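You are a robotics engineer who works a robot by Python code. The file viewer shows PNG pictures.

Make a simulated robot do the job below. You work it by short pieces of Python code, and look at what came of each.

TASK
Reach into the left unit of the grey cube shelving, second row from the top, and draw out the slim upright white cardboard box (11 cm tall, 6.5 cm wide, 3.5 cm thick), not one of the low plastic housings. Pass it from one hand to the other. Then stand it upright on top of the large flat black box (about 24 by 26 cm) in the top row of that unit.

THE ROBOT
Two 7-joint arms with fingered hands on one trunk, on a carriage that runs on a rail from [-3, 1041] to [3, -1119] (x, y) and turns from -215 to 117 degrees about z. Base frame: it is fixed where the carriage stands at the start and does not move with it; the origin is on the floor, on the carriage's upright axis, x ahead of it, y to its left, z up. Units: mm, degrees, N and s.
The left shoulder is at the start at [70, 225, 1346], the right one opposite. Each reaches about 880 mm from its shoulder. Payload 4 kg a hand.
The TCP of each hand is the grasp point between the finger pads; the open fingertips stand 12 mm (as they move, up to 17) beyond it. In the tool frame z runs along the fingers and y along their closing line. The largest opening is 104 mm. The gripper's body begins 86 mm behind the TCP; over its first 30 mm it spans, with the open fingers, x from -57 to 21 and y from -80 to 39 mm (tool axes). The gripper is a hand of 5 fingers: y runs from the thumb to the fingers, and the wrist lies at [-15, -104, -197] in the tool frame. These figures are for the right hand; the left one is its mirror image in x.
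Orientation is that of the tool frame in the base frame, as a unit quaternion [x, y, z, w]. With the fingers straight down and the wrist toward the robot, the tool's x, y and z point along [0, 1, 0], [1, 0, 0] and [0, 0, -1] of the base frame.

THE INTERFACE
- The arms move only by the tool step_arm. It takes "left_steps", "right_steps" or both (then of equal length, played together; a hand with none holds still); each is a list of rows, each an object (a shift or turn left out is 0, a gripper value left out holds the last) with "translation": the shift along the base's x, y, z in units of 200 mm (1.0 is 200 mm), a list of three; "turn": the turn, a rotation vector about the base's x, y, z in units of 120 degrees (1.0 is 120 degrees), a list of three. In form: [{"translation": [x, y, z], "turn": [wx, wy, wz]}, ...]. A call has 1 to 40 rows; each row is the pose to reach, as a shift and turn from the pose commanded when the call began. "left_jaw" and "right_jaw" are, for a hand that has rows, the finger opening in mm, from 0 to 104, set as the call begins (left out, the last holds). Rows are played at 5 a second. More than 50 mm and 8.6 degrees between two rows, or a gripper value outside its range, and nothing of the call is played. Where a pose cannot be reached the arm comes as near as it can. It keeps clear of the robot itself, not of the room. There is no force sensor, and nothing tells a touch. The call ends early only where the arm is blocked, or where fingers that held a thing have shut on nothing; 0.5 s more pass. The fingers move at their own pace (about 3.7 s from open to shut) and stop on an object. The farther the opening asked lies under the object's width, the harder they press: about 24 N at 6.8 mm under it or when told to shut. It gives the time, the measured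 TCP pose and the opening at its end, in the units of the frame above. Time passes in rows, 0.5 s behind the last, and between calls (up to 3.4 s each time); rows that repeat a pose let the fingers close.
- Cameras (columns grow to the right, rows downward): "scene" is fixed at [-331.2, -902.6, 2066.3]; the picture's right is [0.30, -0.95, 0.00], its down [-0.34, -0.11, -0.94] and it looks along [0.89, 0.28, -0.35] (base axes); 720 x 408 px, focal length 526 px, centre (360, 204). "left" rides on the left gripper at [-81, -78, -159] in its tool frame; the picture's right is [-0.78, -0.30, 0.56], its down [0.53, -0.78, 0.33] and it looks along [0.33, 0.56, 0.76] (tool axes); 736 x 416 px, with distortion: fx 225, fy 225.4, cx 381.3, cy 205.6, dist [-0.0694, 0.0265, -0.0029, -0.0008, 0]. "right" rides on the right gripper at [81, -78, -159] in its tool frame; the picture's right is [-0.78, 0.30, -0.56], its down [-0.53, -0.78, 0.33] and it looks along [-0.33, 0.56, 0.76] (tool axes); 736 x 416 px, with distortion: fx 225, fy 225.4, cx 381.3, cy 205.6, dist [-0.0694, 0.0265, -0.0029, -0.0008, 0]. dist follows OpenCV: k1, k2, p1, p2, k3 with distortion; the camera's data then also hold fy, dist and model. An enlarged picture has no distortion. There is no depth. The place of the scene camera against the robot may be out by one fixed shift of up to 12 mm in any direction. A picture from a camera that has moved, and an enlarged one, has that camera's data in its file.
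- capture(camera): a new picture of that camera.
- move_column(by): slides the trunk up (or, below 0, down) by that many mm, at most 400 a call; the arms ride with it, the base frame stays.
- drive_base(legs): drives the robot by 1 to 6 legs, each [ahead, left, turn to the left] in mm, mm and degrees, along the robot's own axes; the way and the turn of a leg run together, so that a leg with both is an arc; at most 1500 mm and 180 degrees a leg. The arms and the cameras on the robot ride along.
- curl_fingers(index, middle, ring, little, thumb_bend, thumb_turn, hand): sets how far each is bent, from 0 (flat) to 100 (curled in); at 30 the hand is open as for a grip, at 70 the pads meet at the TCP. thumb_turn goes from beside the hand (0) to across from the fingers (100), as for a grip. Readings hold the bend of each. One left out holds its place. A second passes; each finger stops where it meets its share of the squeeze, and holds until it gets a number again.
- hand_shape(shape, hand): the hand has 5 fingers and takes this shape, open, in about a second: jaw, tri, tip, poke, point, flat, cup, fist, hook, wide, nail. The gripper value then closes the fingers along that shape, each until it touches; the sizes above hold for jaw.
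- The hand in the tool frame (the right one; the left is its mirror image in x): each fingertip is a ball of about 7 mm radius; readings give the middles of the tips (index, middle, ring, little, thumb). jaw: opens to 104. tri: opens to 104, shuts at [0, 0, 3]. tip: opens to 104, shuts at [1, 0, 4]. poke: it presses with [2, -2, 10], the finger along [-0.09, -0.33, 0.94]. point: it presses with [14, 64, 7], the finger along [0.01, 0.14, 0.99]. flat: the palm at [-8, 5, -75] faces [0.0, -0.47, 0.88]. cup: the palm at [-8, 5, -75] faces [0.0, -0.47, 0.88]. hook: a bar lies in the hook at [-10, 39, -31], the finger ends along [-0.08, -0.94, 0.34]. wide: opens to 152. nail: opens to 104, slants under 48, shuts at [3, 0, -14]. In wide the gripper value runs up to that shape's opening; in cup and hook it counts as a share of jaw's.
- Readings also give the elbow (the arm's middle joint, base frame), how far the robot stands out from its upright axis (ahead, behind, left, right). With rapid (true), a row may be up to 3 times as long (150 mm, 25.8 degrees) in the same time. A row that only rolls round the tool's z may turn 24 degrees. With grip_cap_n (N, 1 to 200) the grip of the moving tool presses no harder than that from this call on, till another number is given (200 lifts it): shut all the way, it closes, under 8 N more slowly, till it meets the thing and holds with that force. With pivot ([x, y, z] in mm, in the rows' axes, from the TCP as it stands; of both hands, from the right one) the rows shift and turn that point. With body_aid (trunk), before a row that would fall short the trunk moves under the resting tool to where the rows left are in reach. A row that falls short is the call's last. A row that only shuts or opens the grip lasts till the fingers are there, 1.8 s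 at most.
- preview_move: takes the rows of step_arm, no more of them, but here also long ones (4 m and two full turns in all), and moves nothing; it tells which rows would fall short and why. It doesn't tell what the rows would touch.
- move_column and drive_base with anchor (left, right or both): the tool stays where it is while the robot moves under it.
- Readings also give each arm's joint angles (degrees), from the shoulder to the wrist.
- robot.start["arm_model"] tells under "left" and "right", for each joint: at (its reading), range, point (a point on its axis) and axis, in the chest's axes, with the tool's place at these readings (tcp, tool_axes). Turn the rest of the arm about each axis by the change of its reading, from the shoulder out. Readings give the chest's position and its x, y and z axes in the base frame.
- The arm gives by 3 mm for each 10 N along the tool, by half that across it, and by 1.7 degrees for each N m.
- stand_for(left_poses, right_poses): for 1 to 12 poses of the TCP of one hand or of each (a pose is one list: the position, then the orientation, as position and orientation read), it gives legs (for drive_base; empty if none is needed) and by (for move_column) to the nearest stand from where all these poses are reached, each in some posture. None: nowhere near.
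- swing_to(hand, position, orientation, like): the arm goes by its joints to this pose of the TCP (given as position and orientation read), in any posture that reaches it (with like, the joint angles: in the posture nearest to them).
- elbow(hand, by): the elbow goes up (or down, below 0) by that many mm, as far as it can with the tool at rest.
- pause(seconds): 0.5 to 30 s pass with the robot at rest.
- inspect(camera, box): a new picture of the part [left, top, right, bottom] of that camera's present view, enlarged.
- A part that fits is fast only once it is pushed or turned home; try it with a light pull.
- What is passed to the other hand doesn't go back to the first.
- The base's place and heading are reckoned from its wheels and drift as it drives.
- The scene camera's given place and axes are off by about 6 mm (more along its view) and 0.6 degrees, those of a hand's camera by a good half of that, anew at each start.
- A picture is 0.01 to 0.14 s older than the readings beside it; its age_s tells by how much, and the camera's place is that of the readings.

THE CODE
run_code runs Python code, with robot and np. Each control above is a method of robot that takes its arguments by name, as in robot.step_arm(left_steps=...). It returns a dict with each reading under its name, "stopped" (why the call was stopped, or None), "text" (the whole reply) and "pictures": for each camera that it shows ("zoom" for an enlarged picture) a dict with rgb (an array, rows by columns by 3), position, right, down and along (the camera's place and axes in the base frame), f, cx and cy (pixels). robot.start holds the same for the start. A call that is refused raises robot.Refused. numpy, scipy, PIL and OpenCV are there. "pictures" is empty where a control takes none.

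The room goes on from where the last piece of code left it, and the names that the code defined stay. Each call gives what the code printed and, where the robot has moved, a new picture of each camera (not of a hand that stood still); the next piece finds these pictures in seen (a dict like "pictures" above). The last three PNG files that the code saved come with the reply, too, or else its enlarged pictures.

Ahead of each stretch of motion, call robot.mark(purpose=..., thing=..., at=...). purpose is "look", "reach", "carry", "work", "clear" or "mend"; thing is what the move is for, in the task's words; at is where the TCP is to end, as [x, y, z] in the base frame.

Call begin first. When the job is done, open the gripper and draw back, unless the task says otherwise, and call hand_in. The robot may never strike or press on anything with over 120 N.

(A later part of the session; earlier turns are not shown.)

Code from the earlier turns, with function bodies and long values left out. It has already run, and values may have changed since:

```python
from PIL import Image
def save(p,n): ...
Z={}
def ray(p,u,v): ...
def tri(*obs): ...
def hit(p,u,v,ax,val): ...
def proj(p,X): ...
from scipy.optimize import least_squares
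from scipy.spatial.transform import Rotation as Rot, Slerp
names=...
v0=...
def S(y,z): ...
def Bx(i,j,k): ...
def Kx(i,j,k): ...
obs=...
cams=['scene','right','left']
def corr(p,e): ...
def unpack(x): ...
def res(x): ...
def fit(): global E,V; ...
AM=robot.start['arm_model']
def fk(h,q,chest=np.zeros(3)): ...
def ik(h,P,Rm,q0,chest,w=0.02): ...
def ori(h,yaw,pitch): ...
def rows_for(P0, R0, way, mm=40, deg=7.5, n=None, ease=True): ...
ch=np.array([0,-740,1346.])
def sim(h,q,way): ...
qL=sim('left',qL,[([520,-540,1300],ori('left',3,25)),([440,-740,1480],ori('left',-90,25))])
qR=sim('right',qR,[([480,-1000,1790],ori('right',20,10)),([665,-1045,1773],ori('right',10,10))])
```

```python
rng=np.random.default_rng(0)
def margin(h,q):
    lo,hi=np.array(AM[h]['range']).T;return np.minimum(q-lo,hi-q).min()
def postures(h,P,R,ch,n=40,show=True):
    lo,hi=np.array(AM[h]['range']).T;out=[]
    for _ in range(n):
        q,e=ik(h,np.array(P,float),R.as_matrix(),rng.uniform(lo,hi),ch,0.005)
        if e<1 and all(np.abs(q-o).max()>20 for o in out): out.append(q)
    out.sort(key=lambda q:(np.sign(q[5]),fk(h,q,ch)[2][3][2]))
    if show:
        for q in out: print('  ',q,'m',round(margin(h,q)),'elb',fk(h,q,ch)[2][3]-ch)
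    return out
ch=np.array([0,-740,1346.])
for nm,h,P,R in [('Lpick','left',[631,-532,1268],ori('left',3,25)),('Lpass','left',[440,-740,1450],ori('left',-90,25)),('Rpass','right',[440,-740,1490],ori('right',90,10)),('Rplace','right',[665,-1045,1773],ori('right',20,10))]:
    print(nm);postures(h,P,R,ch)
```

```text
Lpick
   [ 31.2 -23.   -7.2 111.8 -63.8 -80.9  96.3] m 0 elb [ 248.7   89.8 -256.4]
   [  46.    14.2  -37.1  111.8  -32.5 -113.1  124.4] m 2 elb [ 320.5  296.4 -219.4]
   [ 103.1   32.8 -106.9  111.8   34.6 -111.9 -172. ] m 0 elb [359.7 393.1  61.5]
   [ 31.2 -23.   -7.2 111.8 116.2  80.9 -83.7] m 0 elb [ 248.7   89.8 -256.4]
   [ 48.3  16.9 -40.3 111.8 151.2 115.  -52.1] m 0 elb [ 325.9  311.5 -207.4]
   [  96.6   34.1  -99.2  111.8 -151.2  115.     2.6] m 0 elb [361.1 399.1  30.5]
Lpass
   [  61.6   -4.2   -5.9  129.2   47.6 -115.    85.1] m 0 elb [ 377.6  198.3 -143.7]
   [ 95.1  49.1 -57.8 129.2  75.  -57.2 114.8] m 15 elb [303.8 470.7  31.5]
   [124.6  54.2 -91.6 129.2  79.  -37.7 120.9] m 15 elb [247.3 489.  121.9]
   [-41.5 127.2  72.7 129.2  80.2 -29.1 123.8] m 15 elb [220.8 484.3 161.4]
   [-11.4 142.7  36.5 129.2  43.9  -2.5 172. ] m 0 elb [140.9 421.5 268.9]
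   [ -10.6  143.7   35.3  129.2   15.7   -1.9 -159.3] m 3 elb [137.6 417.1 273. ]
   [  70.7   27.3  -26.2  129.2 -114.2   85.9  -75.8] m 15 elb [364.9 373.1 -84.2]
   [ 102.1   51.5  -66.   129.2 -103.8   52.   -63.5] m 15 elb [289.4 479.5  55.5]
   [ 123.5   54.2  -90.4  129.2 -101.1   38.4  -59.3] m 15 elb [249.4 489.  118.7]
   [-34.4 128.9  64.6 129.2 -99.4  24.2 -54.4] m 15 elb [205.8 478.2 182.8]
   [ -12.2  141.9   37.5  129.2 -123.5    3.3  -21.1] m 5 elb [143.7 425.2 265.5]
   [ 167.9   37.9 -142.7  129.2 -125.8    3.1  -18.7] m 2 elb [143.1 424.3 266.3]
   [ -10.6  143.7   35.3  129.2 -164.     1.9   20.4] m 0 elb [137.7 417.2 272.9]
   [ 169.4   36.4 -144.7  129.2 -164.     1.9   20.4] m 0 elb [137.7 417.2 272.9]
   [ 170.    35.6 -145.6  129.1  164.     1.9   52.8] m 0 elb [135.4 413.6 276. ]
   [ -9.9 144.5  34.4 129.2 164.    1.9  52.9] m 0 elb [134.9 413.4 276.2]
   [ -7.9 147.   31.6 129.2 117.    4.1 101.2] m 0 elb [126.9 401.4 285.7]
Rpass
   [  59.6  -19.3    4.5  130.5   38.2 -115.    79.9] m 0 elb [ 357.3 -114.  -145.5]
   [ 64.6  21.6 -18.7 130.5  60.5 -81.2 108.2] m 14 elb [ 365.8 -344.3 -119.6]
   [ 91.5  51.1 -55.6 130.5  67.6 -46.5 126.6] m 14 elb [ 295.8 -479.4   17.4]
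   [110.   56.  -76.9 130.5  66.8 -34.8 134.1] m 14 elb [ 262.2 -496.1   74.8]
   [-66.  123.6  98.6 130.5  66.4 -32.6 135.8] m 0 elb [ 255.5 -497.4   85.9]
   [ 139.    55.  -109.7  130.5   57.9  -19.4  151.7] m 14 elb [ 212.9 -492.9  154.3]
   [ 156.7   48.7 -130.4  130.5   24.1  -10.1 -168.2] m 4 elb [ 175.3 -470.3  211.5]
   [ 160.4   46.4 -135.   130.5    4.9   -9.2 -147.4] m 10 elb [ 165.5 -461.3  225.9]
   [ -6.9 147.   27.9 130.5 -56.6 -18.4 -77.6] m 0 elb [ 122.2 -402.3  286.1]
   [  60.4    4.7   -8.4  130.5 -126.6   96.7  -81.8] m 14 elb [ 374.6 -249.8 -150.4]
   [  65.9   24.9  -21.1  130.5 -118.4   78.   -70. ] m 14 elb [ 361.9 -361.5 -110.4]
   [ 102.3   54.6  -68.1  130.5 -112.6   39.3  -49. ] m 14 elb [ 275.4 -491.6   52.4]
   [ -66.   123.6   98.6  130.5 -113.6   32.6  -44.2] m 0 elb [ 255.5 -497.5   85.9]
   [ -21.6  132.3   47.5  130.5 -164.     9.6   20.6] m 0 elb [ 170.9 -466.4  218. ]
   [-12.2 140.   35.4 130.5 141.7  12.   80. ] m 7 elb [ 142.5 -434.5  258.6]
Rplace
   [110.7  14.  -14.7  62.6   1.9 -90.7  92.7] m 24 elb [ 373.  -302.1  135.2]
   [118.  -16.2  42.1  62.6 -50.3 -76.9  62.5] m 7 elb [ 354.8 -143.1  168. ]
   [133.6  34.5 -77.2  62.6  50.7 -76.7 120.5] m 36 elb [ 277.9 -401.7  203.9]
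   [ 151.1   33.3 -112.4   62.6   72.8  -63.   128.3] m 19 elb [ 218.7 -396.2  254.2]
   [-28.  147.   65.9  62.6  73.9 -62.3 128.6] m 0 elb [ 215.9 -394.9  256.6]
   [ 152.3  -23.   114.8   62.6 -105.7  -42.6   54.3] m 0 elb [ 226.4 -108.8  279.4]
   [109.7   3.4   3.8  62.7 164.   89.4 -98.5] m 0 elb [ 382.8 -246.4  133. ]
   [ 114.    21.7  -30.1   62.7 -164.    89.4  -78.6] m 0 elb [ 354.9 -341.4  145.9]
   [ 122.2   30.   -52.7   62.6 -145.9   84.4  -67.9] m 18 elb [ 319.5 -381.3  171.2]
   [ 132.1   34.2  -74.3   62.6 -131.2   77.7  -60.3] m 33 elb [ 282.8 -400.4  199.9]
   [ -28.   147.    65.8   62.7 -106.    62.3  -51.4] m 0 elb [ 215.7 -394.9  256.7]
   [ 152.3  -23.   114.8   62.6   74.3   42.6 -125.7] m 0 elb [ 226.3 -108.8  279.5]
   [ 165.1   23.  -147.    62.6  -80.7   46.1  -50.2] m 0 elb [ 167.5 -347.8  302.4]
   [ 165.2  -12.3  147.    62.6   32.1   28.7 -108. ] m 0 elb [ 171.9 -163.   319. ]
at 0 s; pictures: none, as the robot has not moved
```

```python
ch=np.array([0,0,1346.])
for nm,h,P,R,c in [('Rpick','right',[631,-532,1268],ori('right',3,25),ch),('Rpass','right',[430,-60,1330],ori('right',90,25),ch),('Lpass','left',[430,-60,1370],ori('left',-90,10),ch),('Lplace','left',[665,-1045,1773],ori('left',-20,10),np.array([0,-1100,1436.]))]:
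    print(nm);postures(h,P,R,c,n=25)
qR=sim('right',np.array(AM['right']['at']),[([520,-538,1310],ori('right',3,25)),([631,-532,1268],ori('right',3,25))])
def pose(h,r): return np.array(r[h+'_position'],float),Rot.from_quat(r[h+'_orientation'])
def longrows(P0,R0,way): return [dict(translation=((np.array(p)-P0)/200).tolist(),turn=(np.degrees((r*R0.inv()).as_rotvec())/120).tolist()) for p,r in way]
P0,R0=pose('right',robot.start)
print(robot.preview_move(right_steps=longrows(P0,R0,[([520,-538,1310],ori('right',3,25)),([631,-532,1268],ori('right',3,25)),([500,-532,1300],ori('right',3,25)),([430,-60,1330],ori('right',90,25))]))['text'])
P0,R0=pose('left',robot.start)
print(robot.preview_move(left_steps=longrows(P0,R0,[([430,40,1390],ori('left',-90,10)),([430,-60,1370],ori('left',-90,10)),([480,55,1690],ori('left',-20,10)),([665,55,1683],ori('left',-20,10))]))['text'])
```

```text
Rpick
   [ 32.5  21.   22.  106.5  -5.2 -74.6  82.3] m 38 elb [ 254.7 -353.7 -255.6]
   [ 64.5 -15.6  62.8 106.5 -22.2 -61.4  28.5] m 7 elb [ 373.9 -150.5 -134.6]
   [ 87.4  80.9 -88.5 106.5  20.9 -63.7 155.2] m 17 elb [ 143.5 -557.6   -2.8]
   [ 128.6   77.6 -135.6  106.5   22.6  -60.5  164.3] m 8 elb [ 146.5 -554.1   42.8]
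   [-36.7 108.   24.6 106.5  23.6 -57.7 172. ] m 0 elb [ 152.1 -545.7   80. ]
   [122.  -10.  127.7 106.5 -14.4 -38.5 -47.8] m 13 elb [ 362.8 -181.6  168.5]
   [ -30.7  147.   -13.7  106.5   18.9  -41.3 -136.6] m 0 elb [ 231.  -414.1  233.1]
   [  31.7   70.1  -20.7  106.5 -164.    69.3  -42.8] m 0 elb [ 150.2 -542.3  -94.3]
   [  75.7  -19.7   75.4  106.5  156.1   56.7 -164.4] m 3 elb [ 387.7 -128.5  -75.9]
   [  50.2   77.9  -46.1  106.5 -161.    66.4  -32.7] m 3 elb [ 144.3 -554.5  -43.8]
   [  78.    80.7  -78.   106.5 -159.5   64.3  -26.4] m 5 elb [ 143.3 -557.4  -11.3]
   [ -66.   100.2   61.6  106.5 -158.1   62.   -19.7] m 0 elb [ 144.6 -556.5   22.9]
   [119.5 -11.8 124.8 106.5 164.   39.3 137.2] m 0 elb [ 368.2 -171.5  155.6]
   [ -30.7  147.   -13.7  106.5 -161.1   41.3   43.4] m 0 elb [ 230.9 -414.1  233.1]
Rpass
   [  36.6   -6.5    7.7  140.4   48.6 -115.    64.5] m 0 elb [ 287.5 -189.2 -259.6]
   [ 42.5  46.5 -20.2 140.4  66.3 -66.4  93.9] m 4 elb [ 245.5 -466.8 -163.5]
   [ 69.3  66.5 -54.  140.4  66.2 -42.7 106.6] m 4 elb [ 215.  -530.3  -42.2]
   [-66.  110.   76.7 140.4  59.6 -27.1 120.5] m 0 elb [ 194.9 -537.8   50.6]
   [ 152.1   57.7 -147.   140.4   17.   -12.4  171.4] m 0 elb [ 174.1 -506.5  161. ]
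   [-27.8 122.4  32.8 140.4  16.5 -12.4 172. ] m 0 elb [ 174.  -506.2  161.6]
   [  77.6   68.4  -63.3  140.4 -114.6   39.1  -71. ] m 4 elb [ 210.3 -534.6  -21.7]
   [ -28.3  122.    33.5  140.4 -161.4   12.6  -10.3] m 3 elb [ 174.4 -507.5  159.2]
   [-21.9 128.6  24.9 140.4 164.   12.4  27.4] m 0 elb [ 168.3 -485.3  196.5]
Lpass
   [ 29.4 -23.  -10.9 138.2  28.  -98.3  67.9] m 0 elb [ 240.    88.6 -261.7]
   [ 39.    7.3 -24.6 138.2  38.1 -79.7  95.8] m 6 elb [ 297.3  259.9 -251.2]
   [ 53.7  29.  -41.4 138.2  39.2 -62.5 118.2] m 6 elb [ 323.8  378.2 -167.6]
   [ 92.2  46.  -82.2 138.2  25.9 -42.  157.1] m 6 elb [320.  456.   12.4]
   [ 119.2   43.9 -110.4  138.1    7.8  -35.9 -172. ] m 0 elb [298.7 447.1 119.8]
   [ -57.9  137.    66.6  138.1    5.4  -35.7 -168. ] m 4 elb [295.4 443.7 131.8]
   [ 134.2   37.7 -126.3  138.1   -6.9  -35.8 -148.7] m 6 elb [278.1 420.2 185.9]
   [ -38.9  147.    46.4  138.1  -14.8  -37.3 -136. ] m 0 elb [264.8 398.1 219.3]
   [ 152.    21.6 -145.7  138.1  -27.6  -43.1 -113.1] m 1 elb [235.1 339.4 275. ]
   [  30.9  -16.4  -13.5  138.2 -149.1   94.8 -105.8] m 6 elb [ 253.6  124.7 -268.7]
Lplace
   [ 97.8 -12.6 -19.1  73.  -22.3 -98.6 106.5] m 10 elb [394.8 144.6  63.5]
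   [114.9   8.9 -58.9  73.   21.4 -98.8 136. ] m 16 elb [372.6 260.6 152.2]
   [ 164.8   -3.2 -146.7   73.    96.7  -51.1  164.1] m 0 elb [175.  194.9 322.6]
   [ 95.5 -23.   -4.7  73.  142.   92.9 -83.3] m 0 elb [379.   90.6  49.7]
   [ 113.2    7.8  -55.7   73.  -161.8   99.6  -46.2] m 2 elb [377.3 254.5 143.8]
   [ 145.1   12.2 -108.7   73.  -116.5   77.2  -20.8] m 25 elb [267.8 278.2 272. ]
right 0 [ 360.8 -382.6 1510.1] [  17.9  116.3   32.2  104.   -63.8   93.  -151.4] 0.0 elb [  36.6 -525.  1503.8]
right 4 [ 374.9 -451.2 1457.8] [  31.5   86.8   31.5  113.7  -91.4  105.  -133.5] 0.0 elb [  88.9 -565.1 1347.7]
right 8 [ 412.9 -502.9 1402.9] [  23.5   63.1   44.3  121.7 -119.4  107.7 -123.7] 0.0 elb [ 139.4 -534.6 1222.2]
right 12 [ 469.7 -531.7 1348.9] [  17.8   47.4   40.2  126.4 -145.7   96.3 -106.6] 0.0 elb [ 152.1 -484.  1140.5]
right 16 [ 549.3 -537.4 1295.5] [  10.    54.    19.6  120.6 -164.    80.1  -67. ] 0.0 elb [ 122.1 -504.2 1157.9]
right 19 [ 631. -532. 1268.] [  31.7   70.1  -20.6  106.5 -164.    69.3  -42.8] 0.0 elb [ 150.2 -542.3 1251.6]
right hand would fall short: row 4 (row 4: joint 4 at its end (1 is at the shoulder); short by 273.0 mm and 52.0 degrees; another posture of the arm reaches the last pose; with body_aid the robot looks for a place from which the rows are in reach)
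right fingertips at the last pose, as now bent (base frame): [[487.0, -54.0, 1334.0], [488.0, -61.0, 1318.0], [488.0, -72.0, 1304.0], [486.0, -95.0, 1299.0], [370.0, -58.0, 1329.0]]
every row is in reach
left fingertips at the last pose, as now bent (base frame): [[689.0, 108.0, 1689.0], [687.0, 110.0, 1672.0], [681.0, 113.0, 1656.0], [660.0, 118.0, 1645.0], [647.0, -1.0, 1683.0]]
at 0 s; pictures: scene
```

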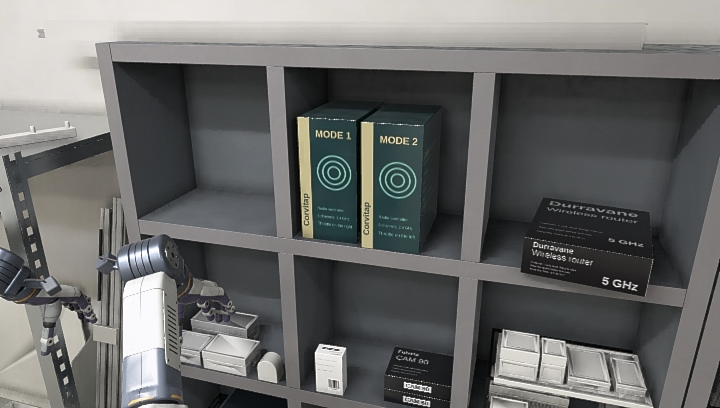

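```python
CMD={'right':(np.array([361.0,-375.4,1515.2]),Rot.from_quat([.7068,.7074,0,0])),'left':(np.array([377.6,-56.5,1440.3]),Rot.from_quat([.7071,.7071,0,0]))}
wayR=[([545,-536,1292],ori('right',3,20)),([626,-532,1268],ori('right',3,20)),([626,-532,1285],ori('right',3,20)),([530,-532,1310],ori('right',3,20)),([430,-230,1480],ori('right',90,20)),([420,-380,1480],ori('right',90,20))]
print(robot.preview_move(right_steps=longrows(*CMD['right'],wayR))['text'])
wayL=[([430,-120,1530],ori('left',-90,10)),([430,-220,1520],ori('left',-90,10)),([480,55,1710],ori('left',-20,10)),([665,55,1683],ori('left',-20,10))]
print(robot.preview_move(left_steps=longrows(*CMD['left'],wayL))['text'])
q=sim('right',np.array(AM['right']['at']),wayR)
q=sim('left',np.array(AM['left']['at']),wayL)
```

```text
every row is in reach
right fingertips at the last pose, as now bent (base frame): [[478.0, -375.0, 1484.0], [479.0, -380.0, 1468.0], [479.0, -389.0, 1453.0], [477.0, -412.0, 1446.0], [361.0, -378.0, 1479.0]]
every row is in reach
left fingertips at the last pose, as now bent (base frame): [[689.0, 108.0, 1688.0], [687.0, 110.0, 1672.0], [681.0, 113.0, 1656.0], [660.0, 118.0, 1644.0], [647.0, -1.0, 1683.0]]
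right 0 [ 360.8 -382.5 1508.7] [  18.1  116.1   32.1  104.3  -64.    92.9 -151.3] 0.0 elb [  36.8 -525.8 1502.3]
right 4 [ 376.7 -450.1 1445.5] [  30.    82.6   34.5  115.6  -93.6  106.5 -134.1] 0.0 elb [ 100.6 -563.6 1325.8]
right 8 [ 419.3 -500.6 1385.4] [  20.8   58.4   46.7  123.4 -120.9  105.2 -126.2] 0.0 elb [ 141.5 -522.3 1196. ]
right 12 [ 482.6 -529.  1331.6] [  16.7   41.2   40.9  126.4 -147.9   90.5 -110.5] 0.0 elb [ 155.4 -459.  1113.7]
right 16 [ 573.5 -534.9 1281.6] [ -24.1   86.9   24.1  117.7 -164.    63.7  -22. ] 0.5 elb [  82.4 -565.  1329.1]
right 20 [ 548.6 -532.  1304.6] [ -22.9   79.2   31.8  122.2 -161.    68.   -33.2] 0.0 elb [  64.8 -561.  1290.3]
right 24 [ 486.9 -477.2 1360. ] [ -26.9   64.6   58.5  128.6 -127.5   60.3  -72.7] 0.0 elb [  20.2 -539.4 1224.7]
right 28 [ 453.8 -339.3 1431.5] [-21.1  74.3  63.  130.4 -95.1  59.1 -85.2] 0.0 elb [  51.5 -557.2 1273. ]
right 32 [ 433.9 -236.3 1477.4] [ -20.5   89.6   58.7  122.5  -60.8   47.8 -108.2] 0.0 elb [  84.8 -565.1 1356.2]
right 36 [ 421.7 -322.2 1480. ] [ -20.4   84.9   59.9  107.4  -44.4   63.5 -131.8] 0.0 elb [  74.8 -565.2 1330.3]
right 38 [ 420. -380. 1480.] [ -19.8   83.8   60.4   98.   -42.2   72.  -138.5] 0.0 elb [  72.6 -564.9 1324.2]
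left 0 [ 380.7  -56.4 1446.5] [ 125.4   10.1  -68.7  102.6   93.1 -108.9   94.3] 0.0 elb [ 341.2  266.2 1547.9]
left 4 [ 407.   -64.2 1495.7] [118.8  19.6 -60.4 105.4  88.4 -95.1 100.8] 0.0 elb [ 351.1  322.6 1511.6]
left 8 [ 424.9  -87.7 1523.4] [107.4  25.1 -54.7 113.4  76.5 -76.9 115.6] 0.0 elb [ 367.   354.2 1451.3]
left 12 [ 430.  -138.7 1528.6] [ 95.   20.1 -54.4 119.8  51.  -64.7 136.6] 0.0 elb [ 392.6  326.5 1385.8]
left 16 [ 432.  -192.9 1538.7] [102.4   6.1 -59.8 114.2  38.1 -81.8 150. ] 0.0 elb [ 399.7  243.6 1429.1]
left 20 [ 448.1  -44.5 1641.2] [ 118.2   14.2  -52.7  111.4   46.8 -108.1  150.6] 0.0 elb [ 358.   293.1 1514.5]
left 24 [ 479.2   54.9 1710. ] [ 138.6   18.9  -70.7   96.1   53.  -115.   153.7] 0.0 elb [ 281.7  317.  1596.4]
left 28 [ 612.2   55.  1695.4] [130.9  15.9 -78.2  80.7  43.8 -98.5 149.4] 0.0 elb [ 318.4  299.  1566.9]
left 30 [ 665.   55. 1683.] [127.7  13.6 -80.4  73.   41.  -91.5 148.1] 0.0 elb [ 333.1  285.4 1553.6]
at 0 s; pictures: scene
```

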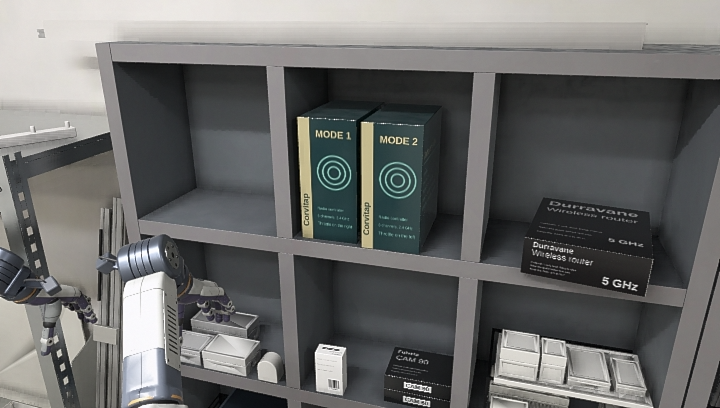

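```python
def show(r):
    print('stopped',r['stopped'],'t',r['t'])
    for h in ('left','right'):
        print(h,[r.get(h+'_'+k) for k in ('position','orientation','finger_gap','bend','fingertips','joint angles','elbow')])
    print(r.get('chest position'),r.get('robot x, y, heading'),r.get('trunk travel left (down, up)'))
def go(ways,mm=40,deg=7.5,preview=False,hold=0,**kw):
    global last
    N=max(len(rows_for(*CMD[h],w,mm,deg)[0]) for h,w in ways.items())
    a={h+'_steps':rows_for(*CMD[h],w,mm,deg,n=N)[0] for h,w in ways.items()}
    for k in a: a[k]+= [a[k][-1]]*hold
    if preview:
        t=robot.preview_move(**a)['text'];print(N,t);return t.startswith('every row')
    last=robot.step_arm(**a,**kw)
    for h,w in ways.items(): CMD[h]=(np.array(w[-1][0],float),w[-1][1])
    show(last)
    for h in ways:
        p,R=pose(h,last);print(h,'err',p-CMD[h][0],np.degrees((R*CMD[h][1].inv()).as_rotvec()))
    return last
W={'right':[([545,-537,1290],ori('right',3,20))]}
if go(W,preview=True):
    robot.mark(purpose='reach',thing='slim upright white cardboard box',at=[626,-533,1268])
    r=robot.hand_shape(shape='tri',hand='right');show(r)
    r=go(W,right_jaw=88)
    print(r['text'])
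```

```text
17 every row is in reach
right fingertips at the last pose, as now bent (base frame): [[553.0, -594.0, 1294.0], [548.0, -596.0, 1278.0], [538.0, -596.0, 1263.0], [515.0, -595.0, 1256.0], [544.0, -478.0, 1289.0]]
stopped None t 0.9
left [[377.5, -56.5, 1439.8], [0.707, 0.707, 0.0, 0.001], 103.7, [30.0, 30.0, 30.0, 30.0, 30.0, 97.0], [[-5.4, 57.5, 2.7], [11.1, 58.8, 5.0], [28.0, 60.1, 0.2], [43.3, 57.4, -19.1], [-0.5, -58.9, 2.0]], [125.8, 9.0, -69.6, 102.6, 93.4, -110.0, 94.0], [342.3, 258.3, 1553.0]]
right [[361.2, -375.6, 1515.1], [0.707, 0.707, 0.0, -0.001], 102.3, [31.0, 30.0, 92.0, 92.0, 30.0, 97.0], [[8.3, 58.4, 2.8], [-9.0, 58.2, 4.2], [-24.2, -7.9, -50.7], [-37.4, -7.7, -56.6], [0.5, -58.9, 1.7]], [16.2, 118.5, 33.3, 102.9, -62.0, 92.9, -153.2], [37.8, -515.0, 1515.0]]
[-0.3, -0.4, 1346.9] [0.1, 2.3, -0.1] [-841.0, 99.0]
stopped None t 5.0
left [[378.6, -55.4, 1441.0], [0.707, 0.707, -0.001, 0.0], 103.7, [30.0, 30.0, 30.0, 30.0, 30.0, 97.0], [[-5.4, 57.5, 2.7], [11.1, 58.8, 5.0], [28.0, 60.1, 0.2], [43.3, 57.4, -19.1], [-0.5, -58.9, 2.0]], [125.9, 9.0, -69.5, 102.4, 93.4, -110.1, 93.9], [340.8, 259.7, 1548.7]]
right [[546.7, -536.7, 1289.0], [0.818, 0.022, 0.574, -0.012], 89.7, [36.0, 36.0, 95.0, 96.0, 35.0, 98.0], [[8.6, 50.8, 4.0], [-9.2, 50.9, 4.1], [-25.0, -6.5, -55.0], [-35.8, -7.8, -62.2], [0.0, -51.0, 2.9]], [-11.4, 70.2, 24.0, 122.3, -164.3, 69.0, -41.7], [66.5, -546.5, 1234.1]]
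[1.4, 0.4, 1344.6] [0.1, 2.4, -0.1] [-841.0, 99.0]
right err [ 1.7  0.3 -1. ] [-0.3 -0.1 -0.1]
t: 5.0
left_position: [378.6, -55.4, 1441.0]
left_orientation: [0.707, 0.707, -0.001, 0.0]
left_finger_gap: 103.7
left_shape: jaw
left_bend: [30.0, 30.0, 30.0, 30.0, 30.0, 97.0]
left_fingertips: [[-5.4, 57.5, 2.7], [11.1, 58.8, 5.0], [28.0, 60.1, 0.2], [43.3, 57.4, -19.1], [-0.5, -58.9, 2.0]]
left_joint angles: [125.9, 9.0, -69.5, 102.4, 93.4, -110.1, 93.9]
left_elbow: [340.8, 259.7, 1548.7]
right_position: [546.7, -536.7, 1289.0]
right_orientation: [0.818, 0.022, 0.574, -0.012]
right_finger_gap: 89.7
right_shape: tri
right_bend: [36.0, 36.0, 95.0, 96.0, 35.0, 98.0]
right_fingertips: [[8.6, 50.8, 4.0], [-9.2, 50.9, 4.1], [-25.0, -6.5, -55.0], [-35.8, -7.8, -62.2], [0.0, -51.0, 2.9]]
right_joint angles: [-11.4, 70.2, 24.0, 122.3, -164.3, 69.0, -41.7]
right_elbow: [66.5, -546.5, 1234.1]
right joints allow a turn about the tool's z of: [330.0, 0.0]
trunk travel left (down, up): [-841.0, 99.0]
robot x, y, heading: [0.1, 2.4, -0.1]
stands out: [565.0, 228.0, 1261.0, 1339.0]
chest position: [1.4, 0.4, 1344.6]
chest axes: [[1.0, 0.0002, -0.0007], [-0.0002, 1.0, -0.0003], [0.0007, 0.0003, 1.0]]
at 5 s; pictures: scene, right
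```

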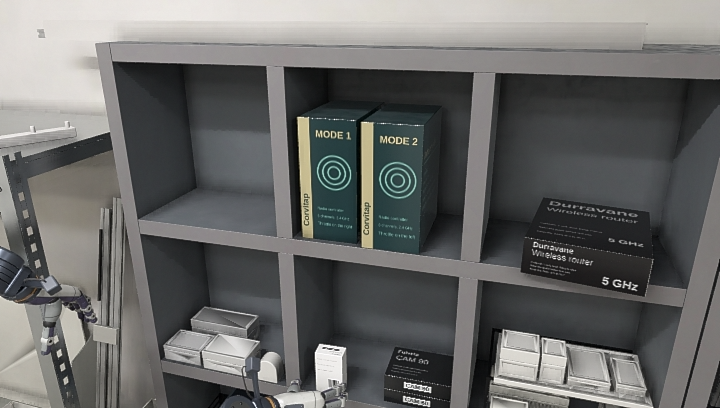

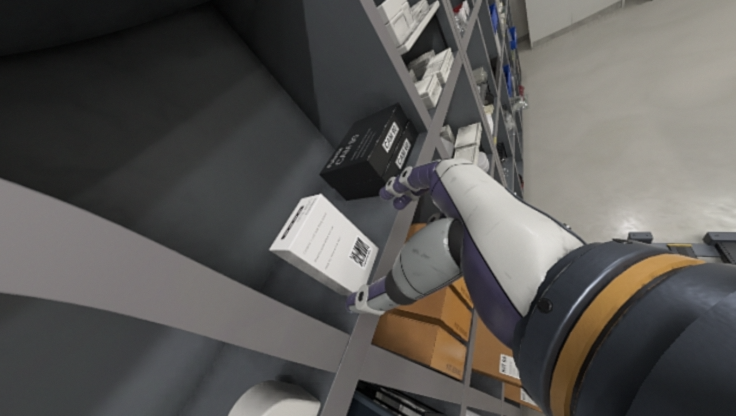

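```python
def zoom(n,c,b,big=True):
    p=robot.inspect(camera=c,box=b)['pictures']['zoom'];Z[n]=p
    im=Image.fromarray(p['rgb']);(im.resize((im.width*2,im.height*2),Image.LANCZOS) if big else im).save(n+'.png');return p
zoom('r3','right',[250,180,430,320]);zoom('r4','right',[260,260,460,400]);zoom('s4','scene',[260,335,380,408])
for n in ('r3','r4'):
    print(n,[(k,2*proj(corr(Z[n],E['right']),Bx(*k)(V))) for k in [(-1,1,1),(-1,-1,1),(1,1,1),(1,-1,1),(-1,-1,0),(-1,1,0)]],[2*proj(corr(Z[n],E['right']),S(*k)(V)) for k in [('y1r','z2f'),('y1l','z2f')]])
```

```text
r3 [((-1, 1, 1), array([408.4, 441.1])), ((-1, -1, 1), array([608.2, 112. ])), ((1, 1, 1), array([300.2, 438.8])), ((1, -1, 1), array([499.4, 136.9])), ((-1, -1, 0), array([946.4, 419.3])), ((-1, 1, 0), array([843.3, 710.9]))] [array([776.3, 938.3]), array([ 686.5, 1173.8])]
r4 [((-1, 1, 1), array([304.7, -21.3])), ((-1, -1, 1), array([ 497.2, -338.3])), ((1, 1, 1), array([200.6, -23.4])), ((1, -1, 1), array([ 392.4, -314.3])), ((-1, -1, 0), array([823. , -42.3])), ((-1, 1, 0), array([723.7, 238.6]))] [array([659.1, 457.7]), array([572.7, 684.5])]
at 5 s; pictures: r3.png, r4.png, s4.png
```

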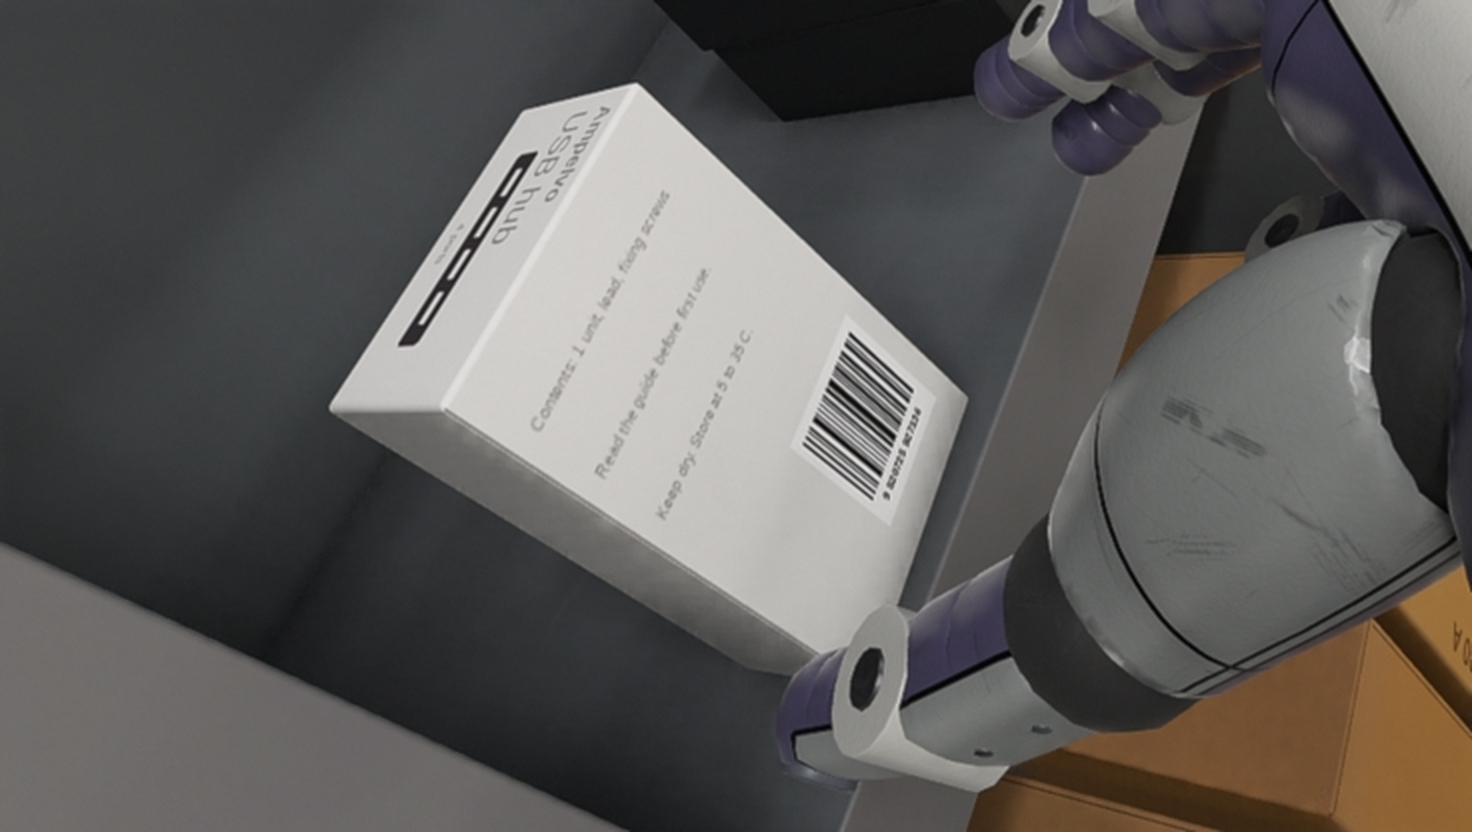

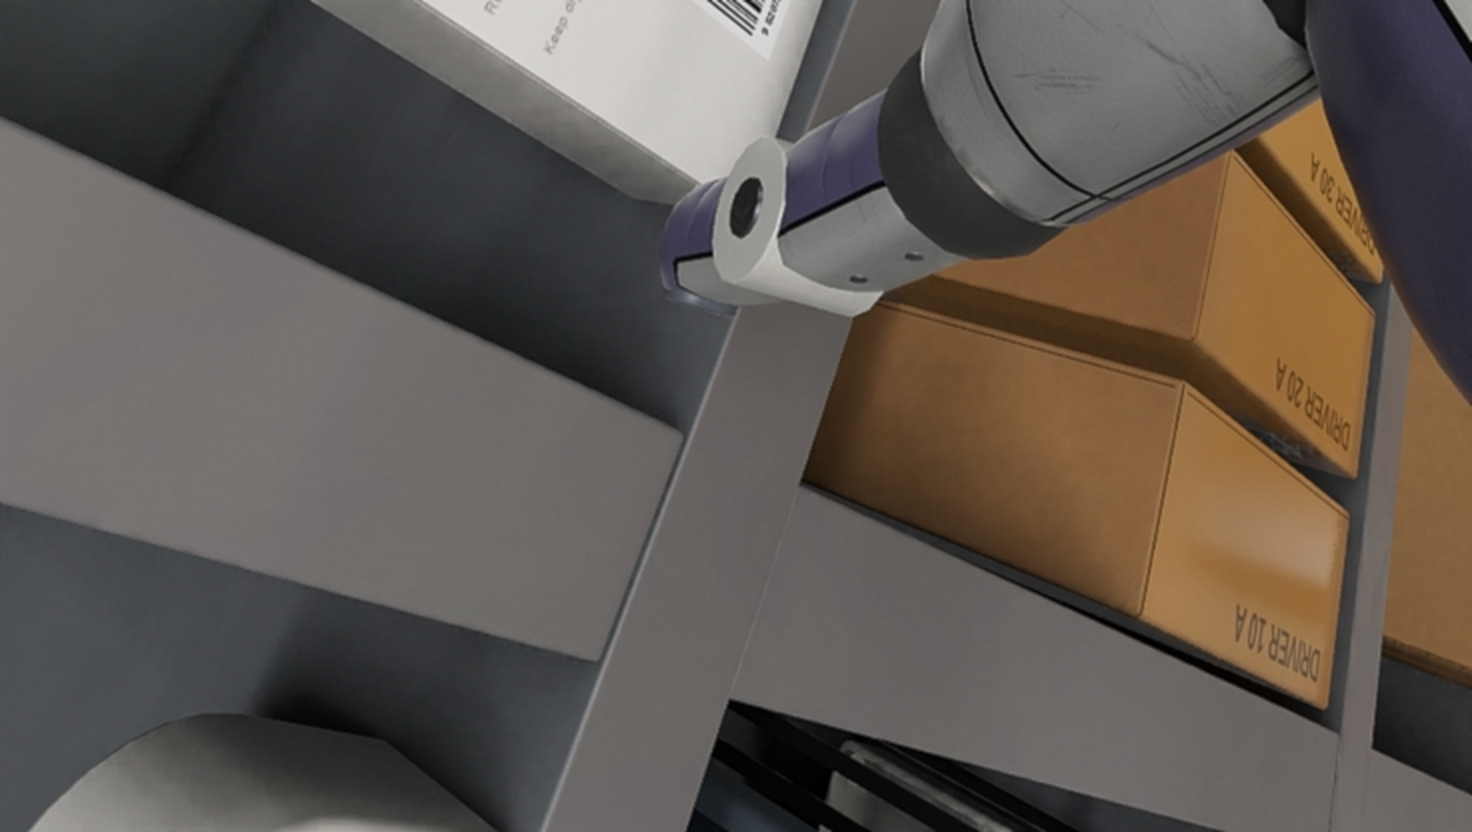

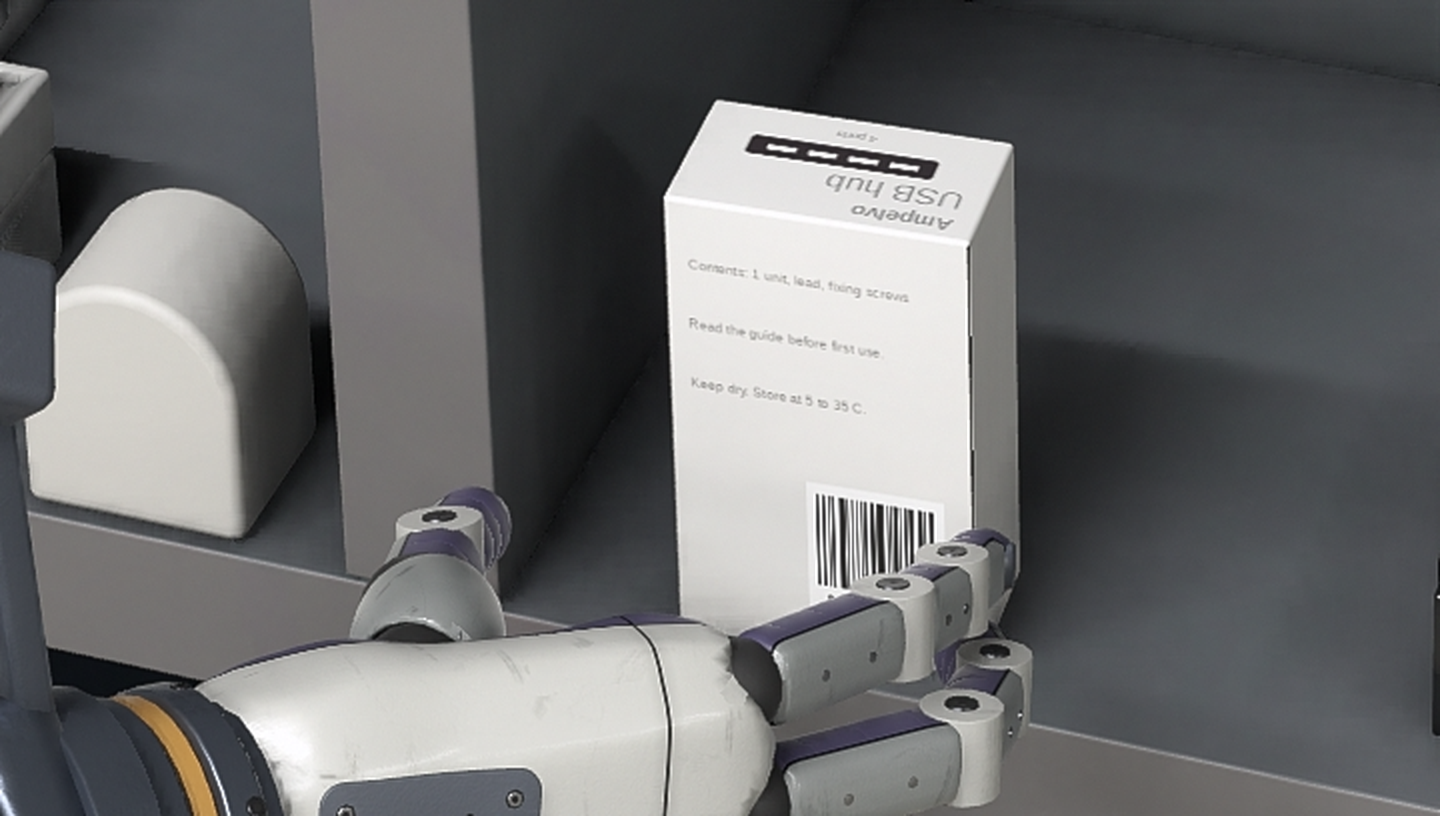

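```python
def tipw(r,h,i):
    p,R=pose(h,r);X=p+R.apply(r[h+'_fingertips'][i]);return lambda v:X
for n,c,l in [('r3','right',[(444,407,Bx(-1,1,1)),(638,82,Bx(-1,-1,1)),(328,408,Bx(1,1,1)),(524,109,Bx(1,-1,1)),(969,398,Bx(-1,-1,0)),(750,669,Bx(1,1,0)),(1013,83,tipw(last,'right',0)),(1090,137,tipw(last,'right',1))]),
 ('r4','right',[(684,433,S('y1r','z2f')),(598,661,S('y1l','z2f')),(802,482,S('y1r','z3c')),(729,699,S('y1l','z3c'))]),
 ('s4','scene',[(477,522,tipw(last,'right',4)),(985,563,tipw(last,'right',0))])]:
    for u,v,f in l: obs.append((c,n,u/2,v/2,f))
def fit():
    global V,E
    sol=least_squares(res,np.r_[[v0[n] for n in names],np.zeros(18)],loss='soft_l1',f_scale=1.5)
    V,E=unpack(sol.x);sd=np.sqrt(np.diag(np.linalg.inv(sol.jac.T@sol.jac)))
    print(' '.join(f'{n}={V[n]:.1f}({s_:.1f})' for n,s_ in zip(names,sd)));print({k:np.round(e,2).tolist() for k,e in E.items()});print(sol.fun)
fit()
```

```text
x0=602.4(0.8) yaw=0.3(0.3) yL=-72.8(2.2) y1l=-426.9(0.6) y1r=-462.7(0.6) y2l=-816.8(1.2) y2r=-852.5(1.3) yR=-1206.3(2.4) z3c=1180.9(0.9) z2f=1218.7(0.8) z2c=1573.7(0.8) z1f=1611.0(0.8) z1c=1966.5(1.9) bx=625.9(0.8) by=-533.8(0.6) byaw=3.0(0.3) bw=64.8(0.3) bt=34.2(0.4) bh=109.2(0.5) kx=687.0(3.2) ky=-1048.5(1.8) kyaw=-8.8(0.3) kw=205.3(0.9) kd=236.3(2.8) kh=70.8(0.7)
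{'scene': [1.19, -2.17, -1.7, 0.33, 0.17, 0.24], 'right': [-2.11, 2.84, -2.53, -0.38, 0.26, -0.31], 'left': [1.13, 2.02, -0.59, -0.07, 0.56, 0.14]}
[-0.3 -0.3  0.4 -3.1  0.6  0.5 -0.7 -0.8 -0.8 -0.9 -1.9  1.6  1.1 -0.7  0.7  0.2 -0.5 -0.2  0.1  2.  -0.1 -0.   0.7 -0.6  0.2  0.6  0.1  2.1  0.7  0.5 -0.4
 -0.8 -0.2 -0.2 -0.2  0.1  0.3 -0.1  0.2 -0.2 -0.2 -0.1 -0.3  0.   0.1  0.8  0.  -0.1  0.2 -0.1  0.2  0.8 -0.5  0.5 -0.2 -0.1  0.5 -0.2  1.1 -1.3 -0.7  0.5
 -0.2  0.  -0.1  0.   0.2 -0.3 -0.2  0.5  0.5 -0.8 -0.6  0.2  0.3  0.1  0.4  0.3  0.7  0.1 -0.1  0.6 -0.5 -0.9 -0.5 -0.4  0.3 -0.2  0.2  0.6  0.4  0.6  0.4
  0.2  0.1  0.5 -0.1 -0.4 -0.1 -0.6  0.2  0.5  0.1 -0.5 -0.2  0.5 -1.3  0.8 -0.6  0.3  0.3  0.6  0.2  0.4  0.4 -0.4  0.5 -1.1 -0.2 -2.  -0.4 -1.2  0.4 -0.
  0.5  0.4 -1.6  1.3  0.5 -1.4  2.   1.8 -4.7 -0.2  0.2 -0.3 -0.2  0.7  0.4  0.5 -0.8  1.1 -0.8 -1.5  1.  -1.3  0.5  0.8 -0.2 -0.3  2.3  0.6 -0.1 -0.6 -0.5]
at 5 s; pictures: none, as the robot has not moved
```

```python
p,R=pose('right',last);o,d=ray(corr(Z['r3'],E['right']),1283/2,229/2);o=R.inv().apply(o-p);d=R.inv().apply(d);print('ring joint',o+d*(-18-o[0])/d[0])
W={'right':[([585,-536,1275],ori('right',3,20)),([620.3,-534.2,1269],ori('right',3,20))]}
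if go(W,mm=18,preview=True): r=go(W,mm=18)
zoom('r5','right',[260,110,500,350]);zoom('s5','scene',[270,335,390,408])
```

```text
ring joint [-18.   20.7 -41.1]
7 every row is in reach
right fingertips at the last pose, as now bent (base frame): [[630.0, -585.0, 1276.0], [623.0, -585.0, 1259.0], [560.0, -530.0, 1264.0], [549.0, -530.0, 1256.0], [620.0, -482.0, 1268.0]]
stopped None t 7.7
left [[377.2, -55.2, 1439.9], [0.707, 0.707, 0.0, 0.001], 103.7, [30.0, 30.0, 30.0, 30.0, 30.0, 97.0], [[-5.4, 57.5, 2.7], [11.1, 58.8, 5.0], [28.0, 60.1, 0.2], [43.3, 57.4, -19.1], [-0.5, -58.9, 2.0]], [125.8, 9.0, -69.6, 102.6, 93.4, -110.0, 94.0], [339.9, 260.2, 1551.9]]
right [[620.1, -532.3, 1269.0], [0.821, 0.02, 0.571, -0.016], 89.7, [36.0, 36.0, 95.0, 96.0, 35.0, 98.0], [[8.6, 50.8, 4.0], [-9.2, 50.9, 4.1], [-25.0, -6.5, -55.0], [-35.8, -7.8, -62.2], [0.0, -51.0, 2.9]], [-67.3, 97.3, 61.6, 109.3, -164.3, 61.0, -13.9], [129.5, -559.2, 1361.4]]
[0.8, -0.4, 1345.3] [0.1, 2.3, -0.1] [-841.0, 99.0]
right err [-0.2  1.9  0. ] [ 0.2  0.4 -0.1]
at 8 s; pictures: scene, right, r5.png, s5.png
```

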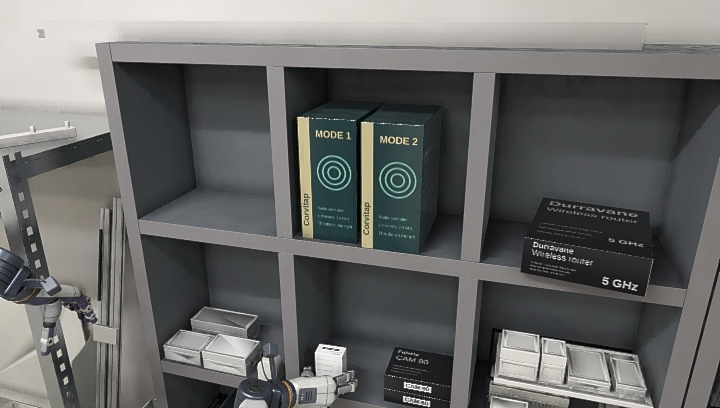

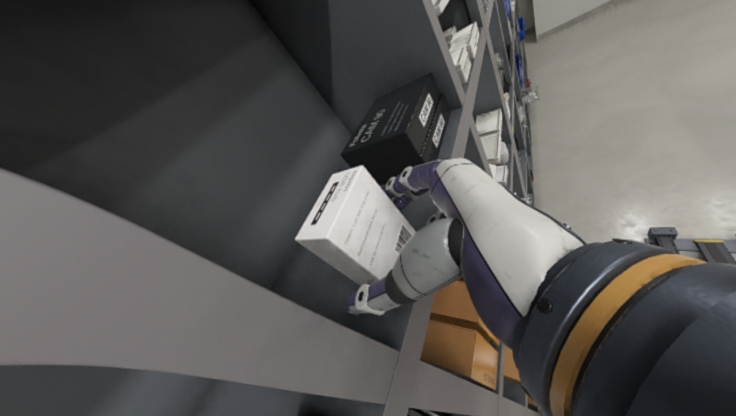

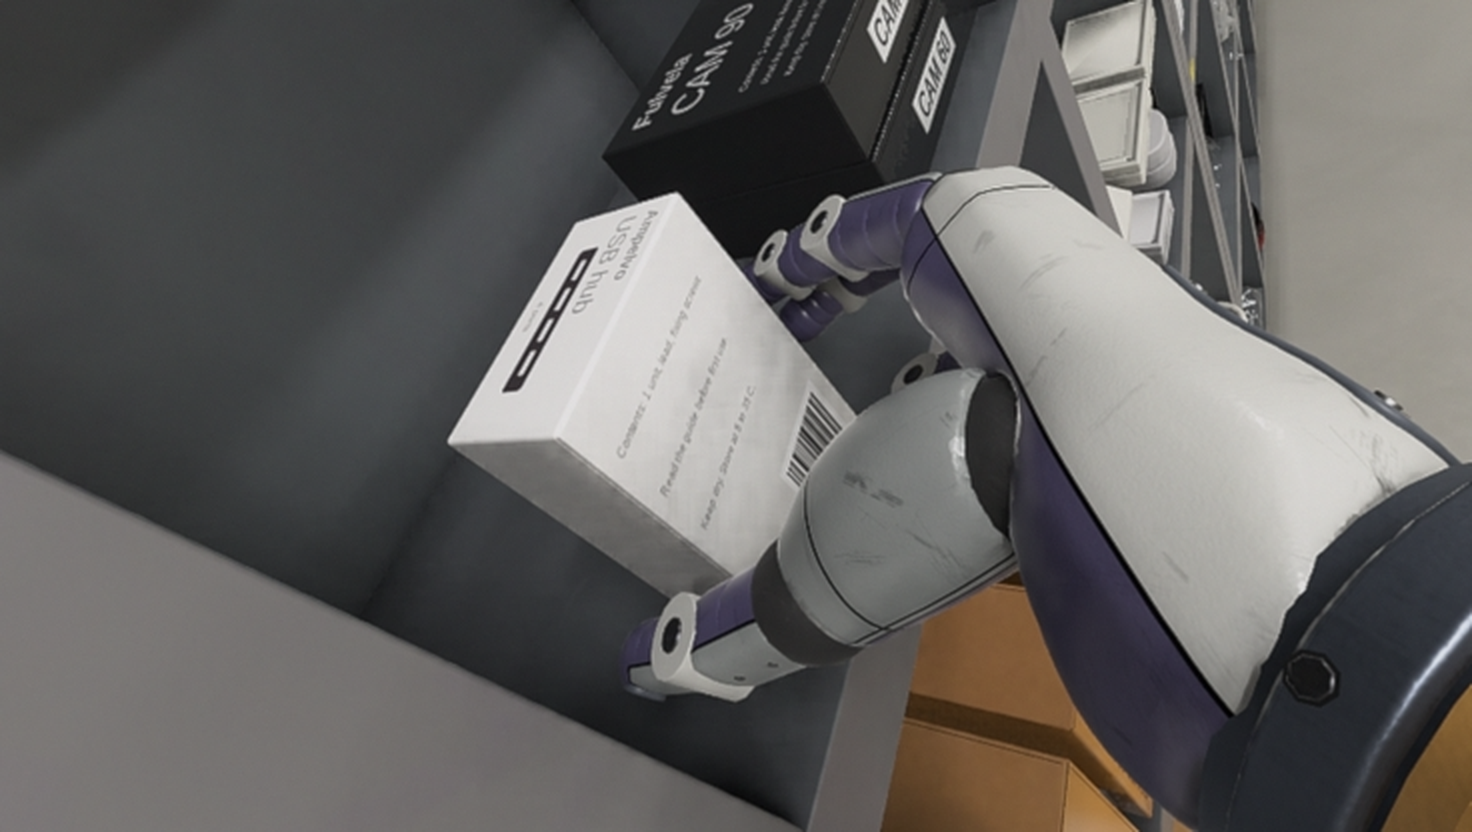

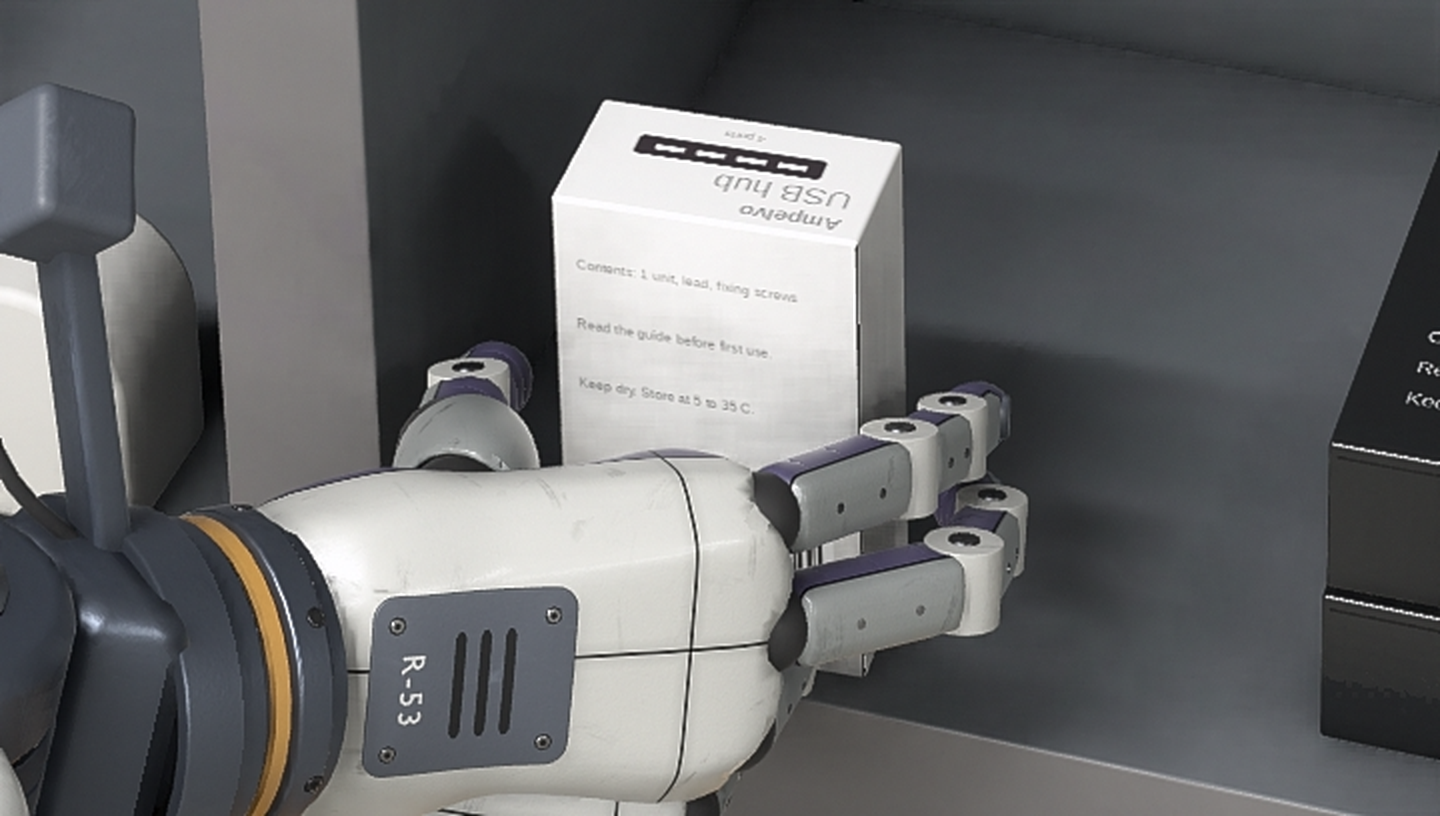

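```python
for n,c,l in [('r5','right',[(556,437,Bx(-1,1,1)),(677,191,Bx(-1,-1,1)),(447,441,Bx(1,1,1)),(573,222,Bx(1,-1,1))]),('s5','scene',[(497,376,tipw(last,'right',4)),(975,415,tipw(last,'right',0))])]:
    for u,v,f in l: obs.append((c,n,u/2,v/2,f))
fit()
pre=last
r=last=robot.step_arm(right_steps=[{}]*3,right_jaw=50,grip_cap_n=14);show(r)
grasp=r
zoom('r6','right',[260,110,500,350]);zoom('s6','scene',[270,335,390,408])
```

```text
x0=601.0(0.6) yaw=0.4(0.2) yL=-72.9(2.0) y1l=-426.4(0.4) y1r=-462.1(0.4) y2l=-815.4(1.0) y2r=-850.9(1.1) yR=-1203.7(2.0) z3c=1182.0(0.7) z2f=1219.7(0.6) z2c=1574.1(0.7) z1f=1611.3(0.7) z1c=1965.8(1.7) bx=624.6(0.6) by=-532.9(0.3) byaw=3.2(0.3) bw=64.6(0.3) bt=34.3(0.3) bh=108.9(0.4) kx=686.2(2.9) ky=-1046.3(1.6) kyaw=-8.6(0.2) kw=204.7(0.9) kd=235.6(2.7) kh=70.6(0.7)
{'scene': [1.94, -1.92, 0.12, 0.32, 0.06, 0.2], 'right': [-1.82, 2.72, -3.38, -0.44, 0.19, -0.37], 'left': [1.23, 2.18, -0.66, -0.07, 0.6, 0.16]}
[-0.2 -0.3  0.5 -3.2  0.6  0.2 -0.7 -0.9 -0.7 -1.1 -1.8  1.6  1.1 -0.7  0.7  0.2 -0.4 -0.3  0.1  1.9 -0.1  0.2  0.6 -0.4  0.2  1.   0.   2.5  0.7  0.4 -0.4
 -1.  -0.2 -0.5 -0.2  0.1  0.3 -0.1  0.2 -0.3 -0.2 -0.3 -0.3 -0.1  0.1  0.6  0.  -0.1  0.2 -0.1  0.2  0.7 -0.5  0.5 -0.2 -0.   0.5 -0.1  1.1 -1.2 -0.7  0.5
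 -0.2 -0.1 -0.1 -0.1  0.2 -0.4 -0.2  0.4  0.5 -0.8 -0.6  0.2  0.3  0.2  0.3  0.4  0.6  0.3 -0.2  0.7 -0.4 -0.9 -0.5 -0.6  0.3 -0.5  0.2  0.5  0.3  0.2  0.5
  0.2  0.1  0.5 -0.1 -0.4 -0.1 -0.6  0.2  0.5  0.1 -0.5 -0.2  0.5 -0.9  0.9 -0.4  0.3  0.2  0.8 -0.1  0.6  0.6 -0.4  0.4 -1.  -0.2 -2.2 -0.6 -1.4  0.6  0.1
  0.6  0.6 -1.5  1.4  0.6 -1.2  4.7  1.9 -1.8  0.3 -0.6 -0.8 -0.3  0.  -0.   0.2  1.3 -0.1  0.7  0.7 -4.2 -0.8  0.3 -0.3  0.   0.7  0.1  0.4 -0.7  1.1 -1.1
 -1.8  0.8 -1.5  0.5  0.9 -0.2 -0.3  2.4  0.6 -0.3 -0.5 -0.7]
stopped None t 9.8
left [[377.4, -55.3, 1439.9], [0.707, 0.707, 0.0, 0.001], 103.7, [30.0, 30.0, 30.0, 30.0, 30.0, 97.0], [[-5.4, 57.5, 2.7], [11.1, 58.8, 5.0], [28.0, 60.1, 0.2], [43.3, 57.4, -19.1], [-0.5, -58.9, 2.0]], [125.8, 9.0, -69.6, 102.6, 93.4, -110.0, 94.0], [339.9, 260.2, 1551.9]]
right [[620.3, -532.5, 1268.9], [0.821, 0.021, 0.571, -0.016], 59.0, [48.0, 48.0, 100.0, 100.0, 47.0, 100.0], [[8.6, 35.9, 3.4], [-8.7, 35.8, 4.0], [-24.8, -5.5, -63.5], [-37.2, -7.3, -70.0], [-0.1, -39.3, 3.2]], [-67.3, 97.3, 61.5, 109.2, -164.4, 61.0, -13.9], [129.5, -559.2, 1361.4]]
[1.0, -0.5, 1345.3] [0.1, 2.3, -0.1] [-841.0, 99.0]
at 10 s; pictures: scene, right, r6.png, s6.png
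```

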